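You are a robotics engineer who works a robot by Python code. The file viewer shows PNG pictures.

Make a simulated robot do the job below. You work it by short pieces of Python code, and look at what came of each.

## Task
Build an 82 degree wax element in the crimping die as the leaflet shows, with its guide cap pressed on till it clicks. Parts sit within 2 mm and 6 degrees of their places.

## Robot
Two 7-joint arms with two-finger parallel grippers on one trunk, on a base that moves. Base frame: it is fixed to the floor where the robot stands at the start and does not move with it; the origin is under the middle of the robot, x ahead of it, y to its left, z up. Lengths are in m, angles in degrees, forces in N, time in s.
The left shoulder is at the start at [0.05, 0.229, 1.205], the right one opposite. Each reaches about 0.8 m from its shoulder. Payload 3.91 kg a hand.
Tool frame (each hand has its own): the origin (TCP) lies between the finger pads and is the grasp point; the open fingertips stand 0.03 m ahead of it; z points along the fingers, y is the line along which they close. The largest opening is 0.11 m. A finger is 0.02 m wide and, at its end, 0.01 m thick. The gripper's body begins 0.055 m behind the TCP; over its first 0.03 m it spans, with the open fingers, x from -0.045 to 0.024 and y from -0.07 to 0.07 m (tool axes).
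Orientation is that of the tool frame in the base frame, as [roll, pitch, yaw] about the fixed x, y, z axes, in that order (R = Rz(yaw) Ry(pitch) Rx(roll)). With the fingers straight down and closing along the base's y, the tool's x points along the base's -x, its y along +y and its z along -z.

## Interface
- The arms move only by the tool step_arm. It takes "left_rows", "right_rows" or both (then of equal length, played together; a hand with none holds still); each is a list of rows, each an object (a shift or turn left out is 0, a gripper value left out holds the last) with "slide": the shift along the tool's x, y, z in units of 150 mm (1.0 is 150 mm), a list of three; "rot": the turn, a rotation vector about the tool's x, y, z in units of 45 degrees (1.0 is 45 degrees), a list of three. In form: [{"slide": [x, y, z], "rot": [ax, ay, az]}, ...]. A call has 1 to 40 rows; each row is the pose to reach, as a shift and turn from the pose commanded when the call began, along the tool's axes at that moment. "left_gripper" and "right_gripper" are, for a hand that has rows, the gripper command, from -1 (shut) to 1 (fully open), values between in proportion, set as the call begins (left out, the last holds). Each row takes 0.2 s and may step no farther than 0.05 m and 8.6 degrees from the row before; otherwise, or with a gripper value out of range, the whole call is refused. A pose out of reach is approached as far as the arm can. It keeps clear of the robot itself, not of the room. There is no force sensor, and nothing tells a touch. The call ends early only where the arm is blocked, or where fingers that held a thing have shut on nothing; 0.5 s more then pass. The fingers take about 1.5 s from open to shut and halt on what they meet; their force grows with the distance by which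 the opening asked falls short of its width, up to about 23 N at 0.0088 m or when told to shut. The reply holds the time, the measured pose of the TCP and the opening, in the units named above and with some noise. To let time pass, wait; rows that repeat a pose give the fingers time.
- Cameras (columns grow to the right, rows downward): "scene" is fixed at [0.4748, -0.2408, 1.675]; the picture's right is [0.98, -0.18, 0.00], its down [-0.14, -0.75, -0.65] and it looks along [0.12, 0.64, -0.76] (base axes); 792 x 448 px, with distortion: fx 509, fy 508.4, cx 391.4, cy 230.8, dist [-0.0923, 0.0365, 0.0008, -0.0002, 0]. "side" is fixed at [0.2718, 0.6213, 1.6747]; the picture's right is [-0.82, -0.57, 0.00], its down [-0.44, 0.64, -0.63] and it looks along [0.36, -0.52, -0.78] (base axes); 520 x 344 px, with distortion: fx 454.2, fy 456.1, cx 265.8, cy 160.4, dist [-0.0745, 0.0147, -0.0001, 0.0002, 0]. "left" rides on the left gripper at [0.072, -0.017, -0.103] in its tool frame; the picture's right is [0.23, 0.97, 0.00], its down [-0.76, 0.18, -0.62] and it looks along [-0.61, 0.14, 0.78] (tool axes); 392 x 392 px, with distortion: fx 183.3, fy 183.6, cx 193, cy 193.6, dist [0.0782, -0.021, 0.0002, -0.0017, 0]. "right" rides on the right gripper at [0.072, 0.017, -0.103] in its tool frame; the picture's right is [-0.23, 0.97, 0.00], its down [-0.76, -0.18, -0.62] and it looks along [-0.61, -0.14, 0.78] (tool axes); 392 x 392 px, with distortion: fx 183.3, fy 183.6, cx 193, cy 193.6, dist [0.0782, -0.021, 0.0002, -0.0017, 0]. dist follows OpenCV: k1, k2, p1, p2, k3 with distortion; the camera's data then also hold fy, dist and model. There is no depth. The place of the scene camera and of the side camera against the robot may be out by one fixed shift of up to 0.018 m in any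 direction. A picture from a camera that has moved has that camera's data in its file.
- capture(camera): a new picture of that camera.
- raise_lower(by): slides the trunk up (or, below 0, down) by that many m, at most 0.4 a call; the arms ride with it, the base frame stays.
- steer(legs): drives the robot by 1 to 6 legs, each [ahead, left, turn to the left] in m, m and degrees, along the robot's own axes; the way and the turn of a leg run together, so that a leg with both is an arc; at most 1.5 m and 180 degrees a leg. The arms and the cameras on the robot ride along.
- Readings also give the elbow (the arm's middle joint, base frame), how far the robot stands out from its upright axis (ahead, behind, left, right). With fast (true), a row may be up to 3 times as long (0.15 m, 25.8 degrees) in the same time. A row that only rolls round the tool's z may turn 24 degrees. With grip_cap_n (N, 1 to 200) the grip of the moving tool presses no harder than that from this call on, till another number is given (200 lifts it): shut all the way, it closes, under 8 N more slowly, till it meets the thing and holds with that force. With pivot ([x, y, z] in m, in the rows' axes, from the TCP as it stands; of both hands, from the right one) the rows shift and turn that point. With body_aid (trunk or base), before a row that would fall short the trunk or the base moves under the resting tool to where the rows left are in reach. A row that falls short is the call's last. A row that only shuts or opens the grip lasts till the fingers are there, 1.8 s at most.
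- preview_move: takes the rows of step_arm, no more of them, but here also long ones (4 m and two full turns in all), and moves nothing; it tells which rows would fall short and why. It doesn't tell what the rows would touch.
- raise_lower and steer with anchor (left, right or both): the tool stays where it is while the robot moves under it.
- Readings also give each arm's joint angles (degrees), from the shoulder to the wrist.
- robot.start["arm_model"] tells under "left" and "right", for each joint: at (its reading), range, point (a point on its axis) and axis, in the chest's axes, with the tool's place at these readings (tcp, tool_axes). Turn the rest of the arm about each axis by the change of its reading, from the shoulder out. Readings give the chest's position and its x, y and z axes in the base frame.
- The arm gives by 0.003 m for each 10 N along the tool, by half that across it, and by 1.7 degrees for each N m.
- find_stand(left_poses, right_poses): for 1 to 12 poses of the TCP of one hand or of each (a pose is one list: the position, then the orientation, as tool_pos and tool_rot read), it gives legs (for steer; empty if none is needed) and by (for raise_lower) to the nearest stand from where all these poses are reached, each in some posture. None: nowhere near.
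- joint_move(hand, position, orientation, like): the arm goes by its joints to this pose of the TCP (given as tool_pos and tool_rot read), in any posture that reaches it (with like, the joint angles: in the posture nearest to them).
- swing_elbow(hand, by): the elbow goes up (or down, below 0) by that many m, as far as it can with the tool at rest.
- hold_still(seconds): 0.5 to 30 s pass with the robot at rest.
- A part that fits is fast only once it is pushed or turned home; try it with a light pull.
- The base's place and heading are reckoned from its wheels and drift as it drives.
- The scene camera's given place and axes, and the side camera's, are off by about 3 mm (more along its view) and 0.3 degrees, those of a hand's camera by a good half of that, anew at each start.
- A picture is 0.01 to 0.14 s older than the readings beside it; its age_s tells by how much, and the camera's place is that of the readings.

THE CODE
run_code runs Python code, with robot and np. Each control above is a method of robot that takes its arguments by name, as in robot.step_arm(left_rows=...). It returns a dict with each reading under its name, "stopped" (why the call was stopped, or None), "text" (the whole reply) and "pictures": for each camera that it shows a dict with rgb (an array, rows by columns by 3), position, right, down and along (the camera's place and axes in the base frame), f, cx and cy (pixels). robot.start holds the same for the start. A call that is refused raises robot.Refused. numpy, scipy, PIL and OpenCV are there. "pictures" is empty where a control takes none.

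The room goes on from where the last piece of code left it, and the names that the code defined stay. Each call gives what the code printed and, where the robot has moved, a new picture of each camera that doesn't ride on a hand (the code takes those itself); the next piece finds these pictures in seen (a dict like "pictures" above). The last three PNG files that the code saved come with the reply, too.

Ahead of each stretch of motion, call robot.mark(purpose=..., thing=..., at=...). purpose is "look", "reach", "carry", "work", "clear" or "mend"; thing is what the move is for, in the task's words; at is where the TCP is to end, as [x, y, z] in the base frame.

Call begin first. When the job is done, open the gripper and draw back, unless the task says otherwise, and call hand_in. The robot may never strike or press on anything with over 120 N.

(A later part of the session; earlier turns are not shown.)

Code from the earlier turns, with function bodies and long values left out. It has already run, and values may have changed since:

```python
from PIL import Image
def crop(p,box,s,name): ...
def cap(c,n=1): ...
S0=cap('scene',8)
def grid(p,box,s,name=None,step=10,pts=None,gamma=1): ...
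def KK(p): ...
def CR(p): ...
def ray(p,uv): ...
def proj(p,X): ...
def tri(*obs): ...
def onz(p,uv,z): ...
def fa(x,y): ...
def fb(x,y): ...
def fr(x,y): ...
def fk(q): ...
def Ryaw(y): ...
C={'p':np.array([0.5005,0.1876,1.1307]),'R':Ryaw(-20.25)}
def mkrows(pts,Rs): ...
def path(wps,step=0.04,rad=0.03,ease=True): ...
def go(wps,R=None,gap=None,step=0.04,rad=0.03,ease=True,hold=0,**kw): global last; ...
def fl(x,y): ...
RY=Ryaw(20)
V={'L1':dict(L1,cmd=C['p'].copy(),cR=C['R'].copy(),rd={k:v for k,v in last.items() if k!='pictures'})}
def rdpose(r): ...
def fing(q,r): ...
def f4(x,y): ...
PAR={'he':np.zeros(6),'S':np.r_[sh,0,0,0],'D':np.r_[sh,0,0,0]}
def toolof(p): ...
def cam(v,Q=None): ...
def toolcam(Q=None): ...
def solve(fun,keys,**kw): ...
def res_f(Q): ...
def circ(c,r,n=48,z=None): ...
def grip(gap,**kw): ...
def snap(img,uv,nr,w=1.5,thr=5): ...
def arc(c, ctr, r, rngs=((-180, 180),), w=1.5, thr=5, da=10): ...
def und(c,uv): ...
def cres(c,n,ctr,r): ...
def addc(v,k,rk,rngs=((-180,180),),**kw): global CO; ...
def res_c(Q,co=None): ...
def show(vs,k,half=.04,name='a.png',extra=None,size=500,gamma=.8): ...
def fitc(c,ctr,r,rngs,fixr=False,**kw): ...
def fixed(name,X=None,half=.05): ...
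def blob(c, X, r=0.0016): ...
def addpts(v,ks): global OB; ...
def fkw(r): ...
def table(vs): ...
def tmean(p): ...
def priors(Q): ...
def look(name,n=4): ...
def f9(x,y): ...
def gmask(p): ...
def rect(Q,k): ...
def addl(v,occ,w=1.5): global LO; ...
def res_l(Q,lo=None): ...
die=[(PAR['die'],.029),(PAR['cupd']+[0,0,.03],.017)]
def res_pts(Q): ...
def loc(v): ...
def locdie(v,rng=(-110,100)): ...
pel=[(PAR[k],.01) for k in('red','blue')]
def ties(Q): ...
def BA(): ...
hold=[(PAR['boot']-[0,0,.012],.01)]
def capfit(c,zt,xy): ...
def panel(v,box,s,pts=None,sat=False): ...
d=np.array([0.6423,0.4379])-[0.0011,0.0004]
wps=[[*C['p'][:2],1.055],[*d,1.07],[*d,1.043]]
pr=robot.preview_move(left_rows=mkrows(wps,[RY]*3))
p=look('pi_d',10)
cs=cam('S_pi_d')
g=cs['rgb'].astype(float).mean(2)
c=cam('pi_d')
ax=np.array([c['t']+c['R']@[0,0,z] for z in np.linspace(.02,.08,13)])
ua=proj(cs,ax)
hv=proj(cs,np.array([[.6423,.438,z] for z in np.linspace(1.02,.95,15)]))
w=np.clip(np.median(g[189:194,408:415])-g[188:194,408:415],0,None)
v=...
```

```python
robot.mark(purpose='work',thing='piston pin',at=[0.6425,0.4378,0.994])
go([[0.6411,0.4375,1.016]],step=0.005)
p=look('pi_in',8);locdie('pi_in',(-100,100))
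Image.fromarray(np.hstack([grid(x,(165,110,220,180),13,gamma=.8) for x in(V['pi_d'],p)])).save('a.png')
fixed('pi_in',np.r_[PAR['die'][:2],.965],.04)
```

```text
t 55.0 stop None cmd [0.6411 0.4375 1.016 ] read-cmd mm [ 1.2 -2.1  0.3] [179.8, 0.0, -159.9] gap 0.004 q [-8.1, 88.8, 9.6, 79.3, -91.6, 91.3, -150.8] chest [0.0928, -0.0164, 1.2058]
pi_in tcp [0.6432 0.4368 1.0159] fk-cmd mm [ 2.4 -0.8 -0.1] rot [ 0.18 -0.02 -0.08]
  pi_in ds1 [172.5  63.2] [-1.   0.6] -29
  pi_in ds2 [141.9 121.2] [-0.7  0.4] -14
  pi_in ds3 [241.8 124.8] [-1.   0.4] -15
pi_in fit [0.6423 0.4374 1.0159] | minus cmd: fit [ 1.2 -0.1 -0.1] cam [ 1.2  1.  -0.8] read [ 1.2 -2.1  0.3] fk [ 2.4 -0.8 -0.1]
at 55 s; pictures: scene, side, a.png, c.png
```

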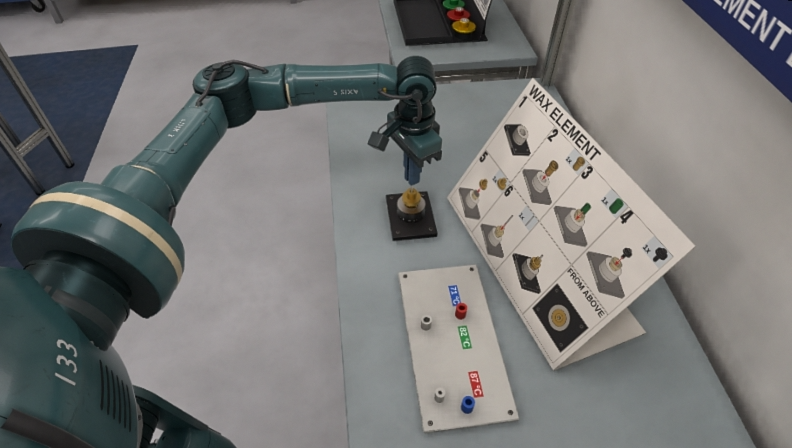

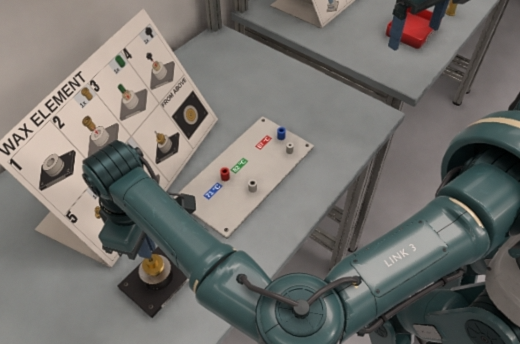

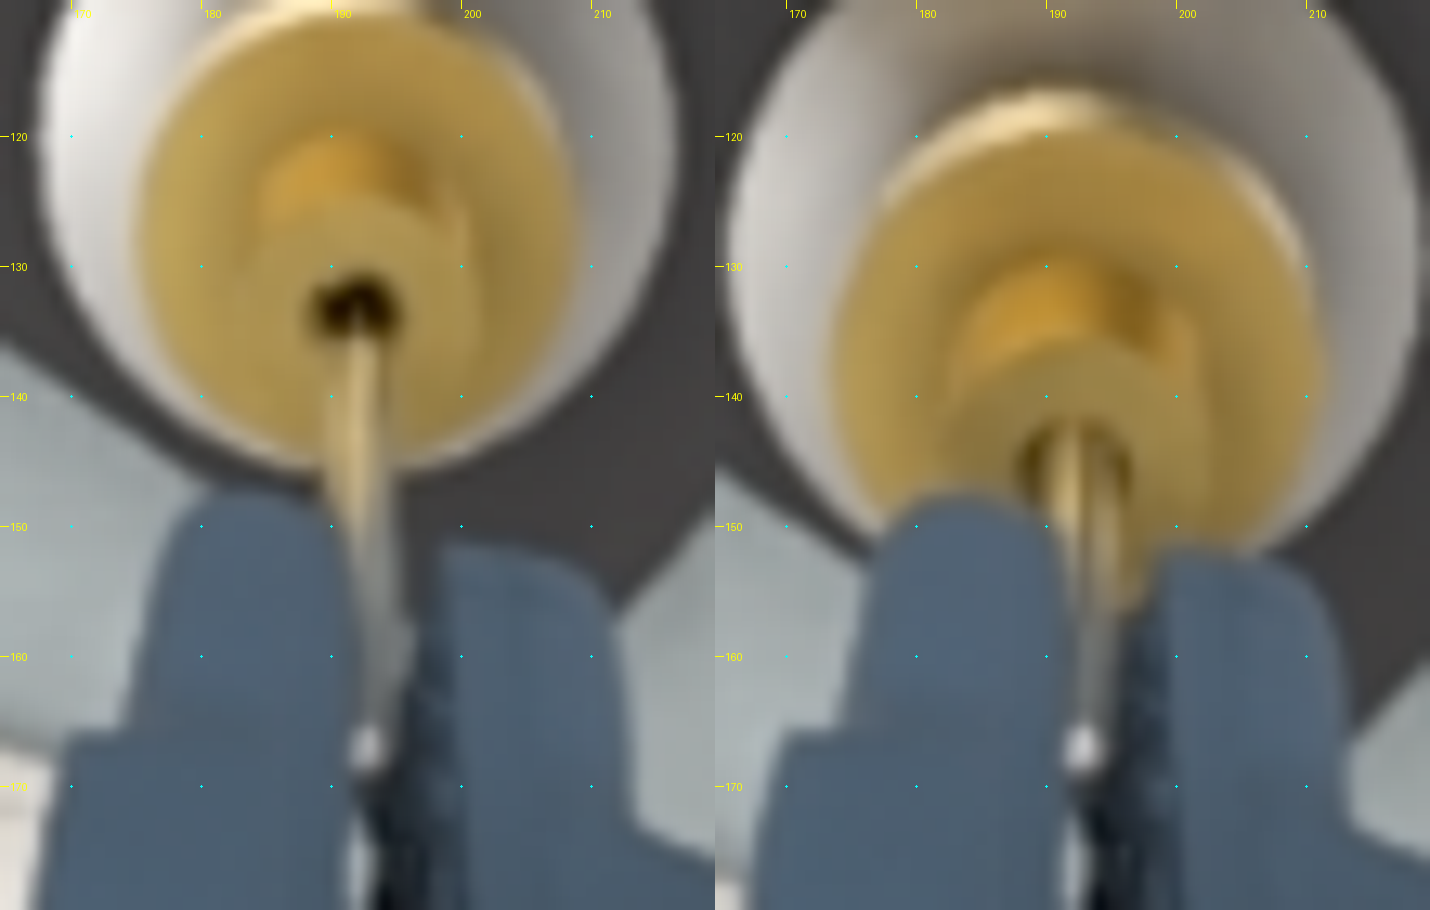

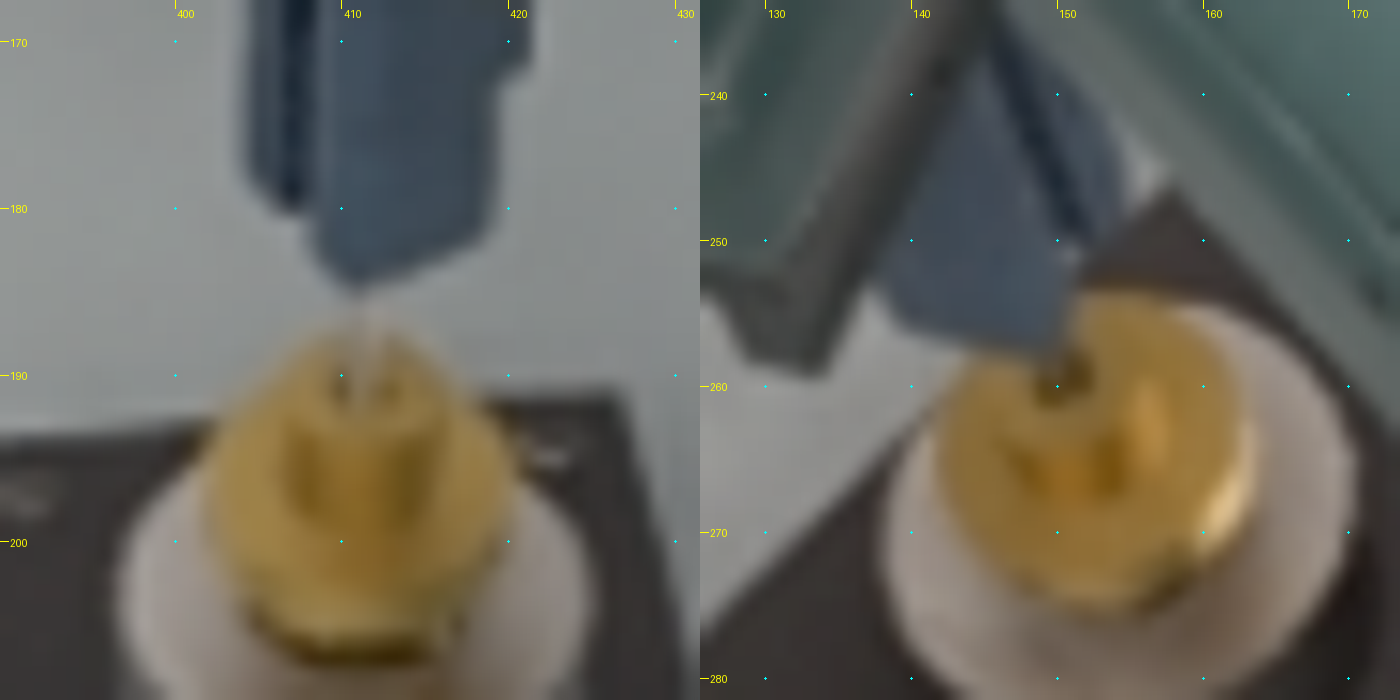

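```python
go([[0.6412,0.4377,0.991]],step=0.006)
p=look('pi_b',8);locdie('pi_b',(-100,80))
Image.fromarray(np.hstack([grid(x,(165,110,220,180),13,gamma=.8) for x in(V['pi_in'],p)])).save('a.png')
fixed('pi_b',np.r_[PAR['die'][:2],.965],.04)
```

```text
t 56.5 stop None cmd [0.6412 0.4377 0.991 ] read-cmd mm [0.8 0.2 1.1] [179.8, 0.1, -159.9] gap 0.004 q [-9.8, 89.7, 6.0, 79.1, -89.8, 86.2, -150.8] chest [0.0924, -0.0166, 1.2059]
pi_b tcp [0.643  0.4371 0.9932] fk-cmd mm [ 2.2 -0.7  2.7] rot [ 0.22 -0.05 -0.19]
  pi_b ds1 [170.6  65.7] [-0.5  0.9] -35
  pi_b ds2 [137.3 128. ] [-0.6  0.4] -21
  pi_b ds3 [246.2 131.8] [-0.8  0.5] -18
pi_b fit [0.6422 0.4374 0.9936] | minus cmd: fit [ 1.  -0.3  2.6] cam [ 1.1 -1.   0.2] read [0.8 0.2 1.1] fk [ 2.2 -0.7  2.7]
at 57 s; pictures: scene, side, a.png, c.png
```

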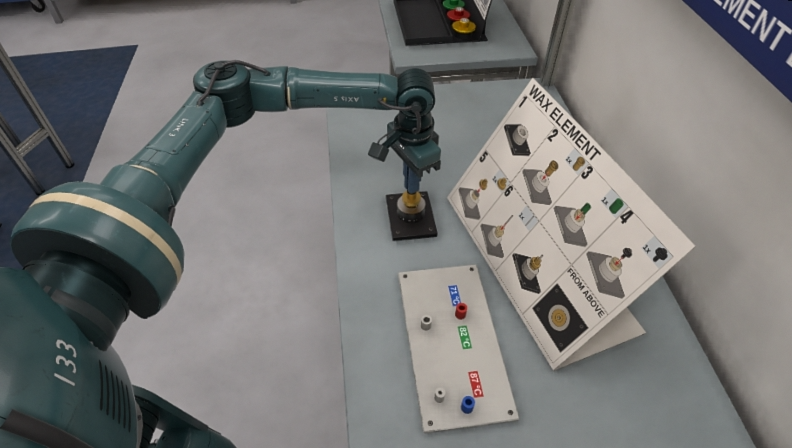

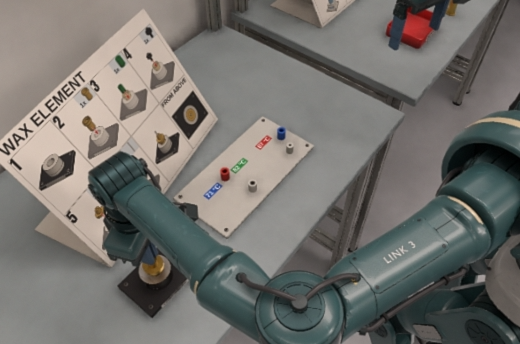

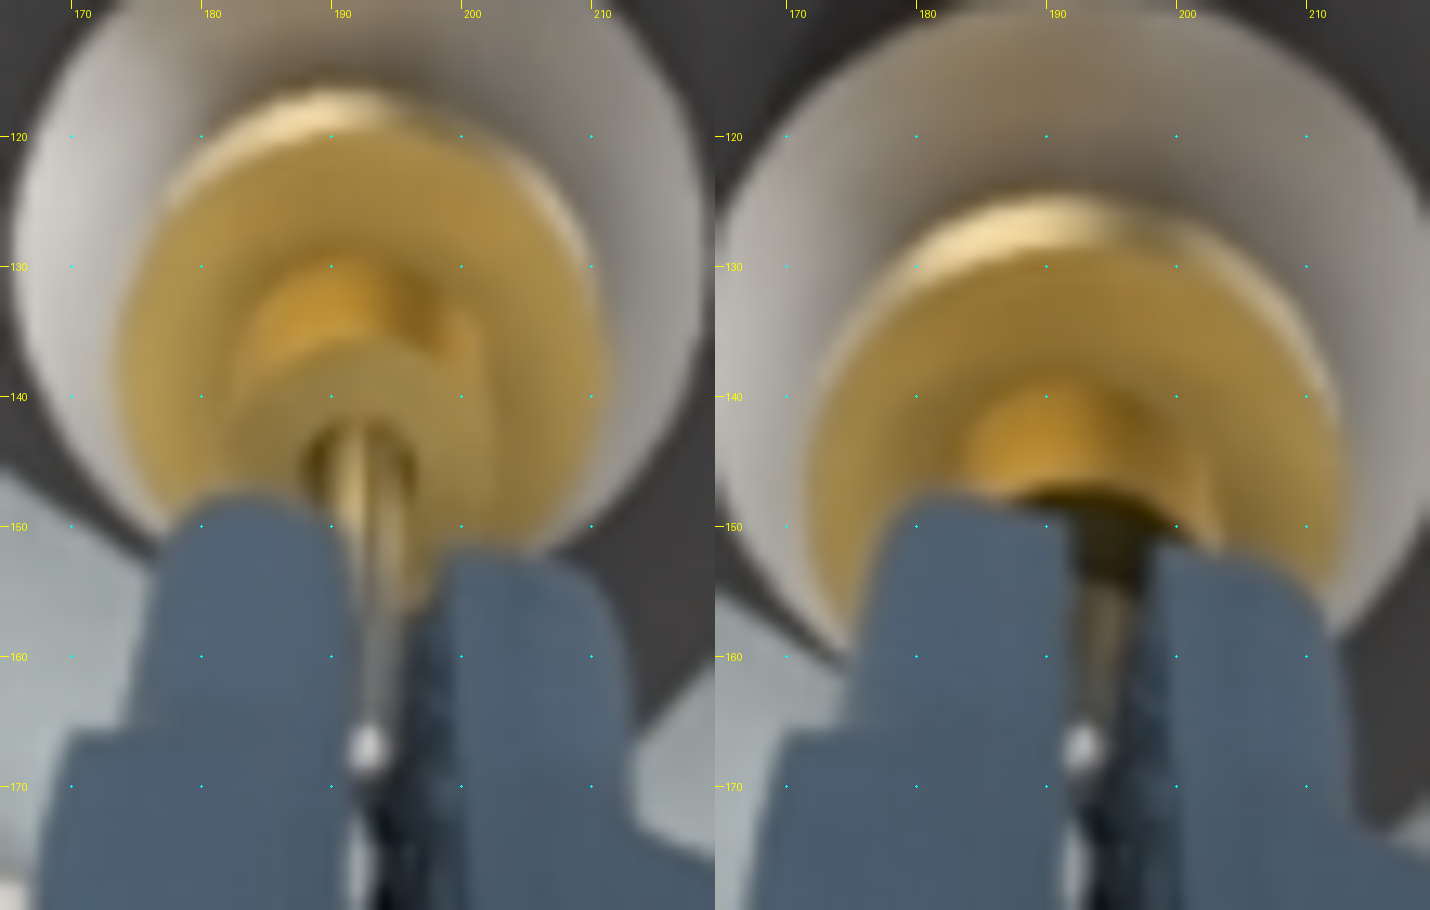

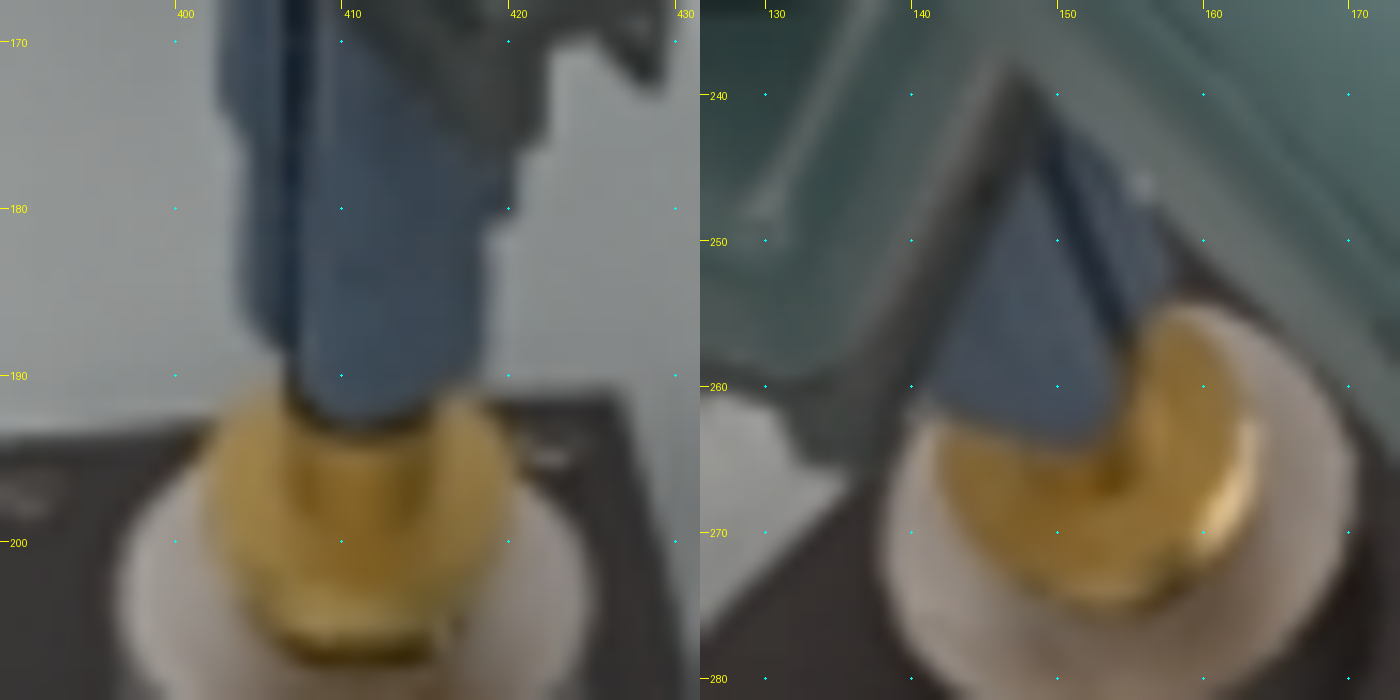

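```python
robot.mark(purpose='clear',thing='piston pin',at=[0.53,0.40,1.12])
grip(0.028)
p=look('pi_rel',8);locdie('pi_rel',(-100,80))
c=cam('pi_rel');k=np.array([.6423,.4381])
mod=np.vstack([circ(np.r_[k,.9453],.0184,36),circ(np.r_[k,.9602],.0095,24),circ(np.r_[k,.9782],.0022,8)])
grid(p,(160,110,225,180),12,'a.png',gamma=.8,pts=proj(c,mod))
wps=[[*C['p'][:2],1.07],[0.53,0.40,1.12]]
pr=robot.preview_move(left_rows=mkrows(wps,[RY]*2));print(pr['text']);assert 'every row' in pr['text']
go(wps,step=0.04,rad=0.035,gap=0.11)
p=look('end')
V['S_end']=cap('scene',12);V['D_end']=cap('side',12)
show(['S_end','D_end','end'],np.r_[k,.95],.05,'b.png',extra=np.array([np.r_[k,z] for z in(.9602,.9782)]),gamma=.9)
Image.fromarray(np.hstack([grid(x,(380,170,530,440),3.5,step=1000) for x in(S0,V['S_end'])])).save('c.png')
```

```text
t 57.3 stop None cmd [0.6412 0.4377 0.991 ] read-cmd mm [ 1.5 -0.4  0.2] [179.8, 0.1, -159.9] gap 0.0281 q [-9.7, 89.1, 6.4, 79.2, -90.5, 86.5, -150.7] chest [0.0928, -0.0164, 1.2058]
pi_rel tcp [0.6432 0.4373 0.9917] fk-cmd mm [ 2.4 -0.6  0.9] rot [ 0.28  0.04 -0.1 ]
  pi_rel ds1 [170.1  66.3] [-0.6  1.5] -33
  pi_rel ds2 [136.9 129.2] [-0.4  1.2] -20
  pi_rel ds3 [246.6 132.7] [-0.5  1. ] -21
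pi_rel fit [0.6421 0.4373 0.9912] | minus cmd: fit [ 0.9 -0.4  0.2] cam [ 0.   0.7 -0. ] read [ 1.5 -0.4  0.2] fk [ 2.4 -0.6  0.9]
every row is in reach
t 59.3 stop None cmd [0.53 0.4  1.12] read-cmd mm [-0.3 -0.9  0.6] [-180.0, 0.0, -160.3] gap 0.1094 q [-66.0, 75.2, 91.3, 107.1, -88.6, 115.2, -137.4] chest [0.0928, -0.0164, 1.2054]
end tcp [0.5307 0.3995 1.1197] fk-cmd mm [ 1.  -0.6 -0.3] rot [-0.04  0.04 -0.14]
at 59 s; pictures: scene, side, a.png, b.png, c.png
```

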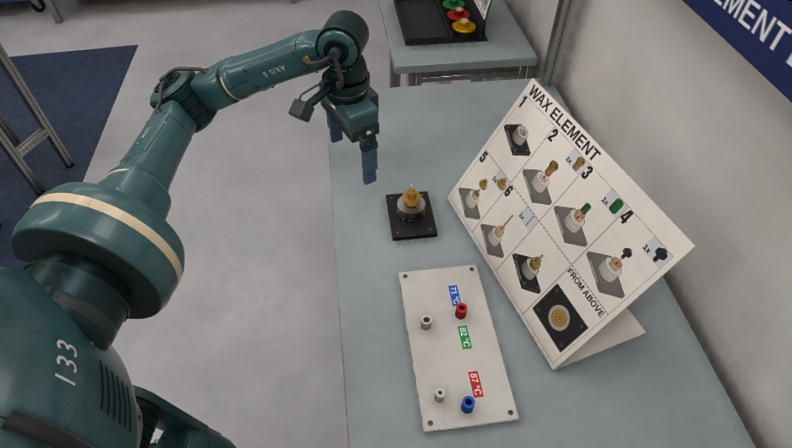

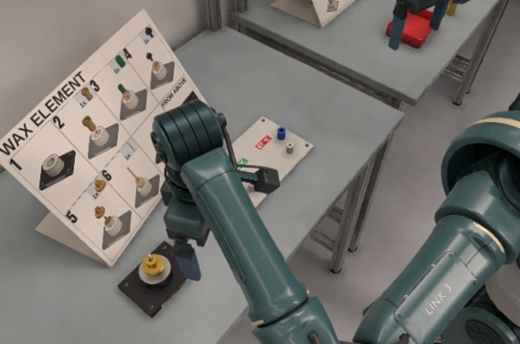

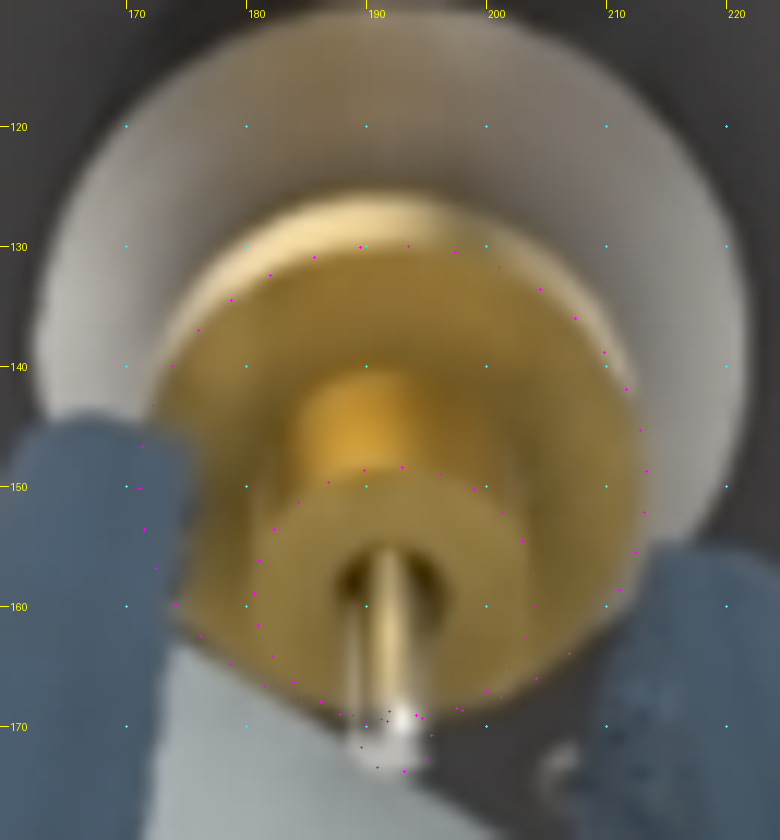

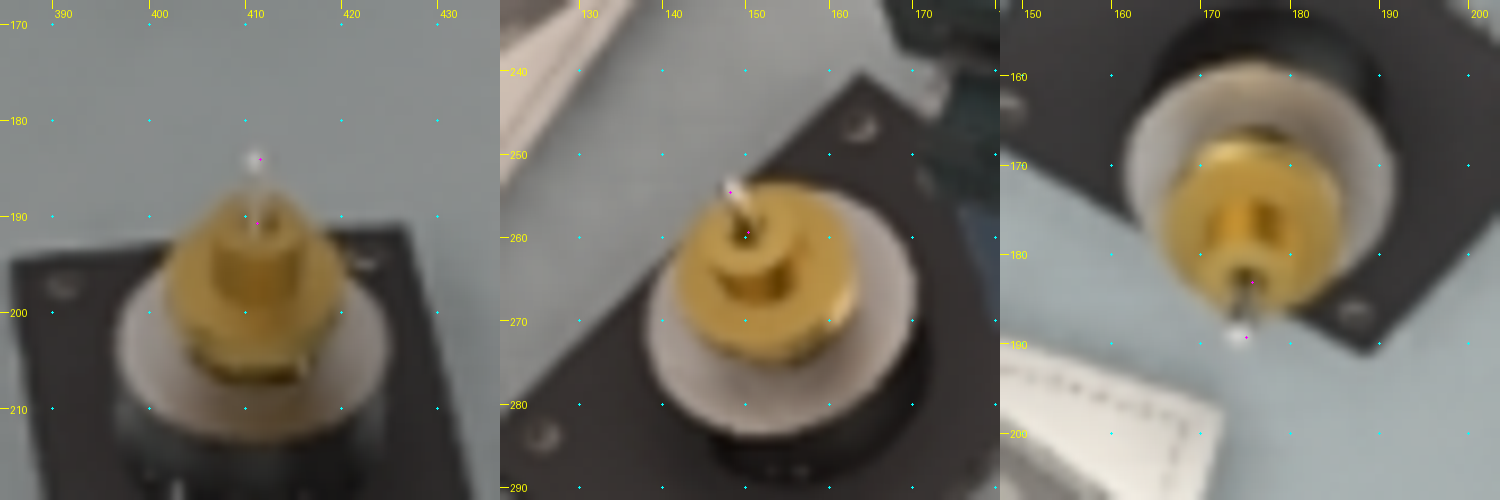

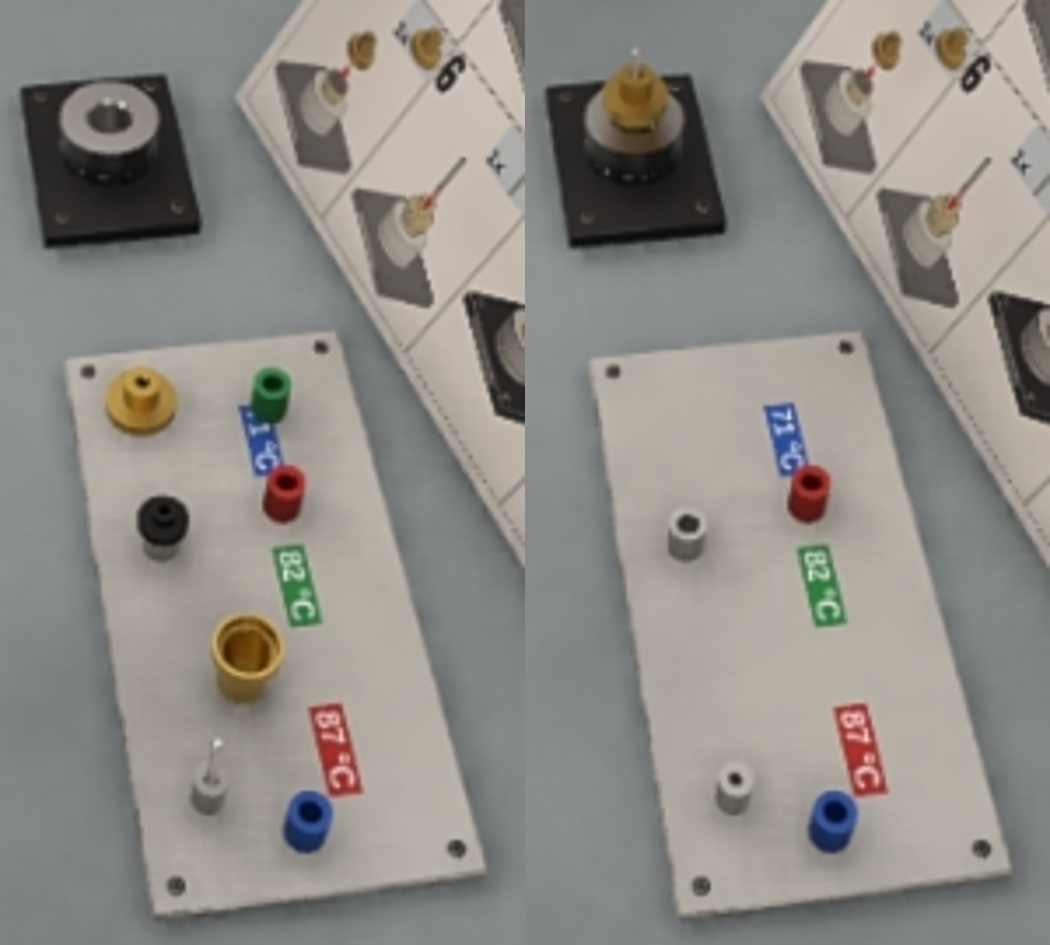

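Request:
hand_in()

```text
Handed in.
```

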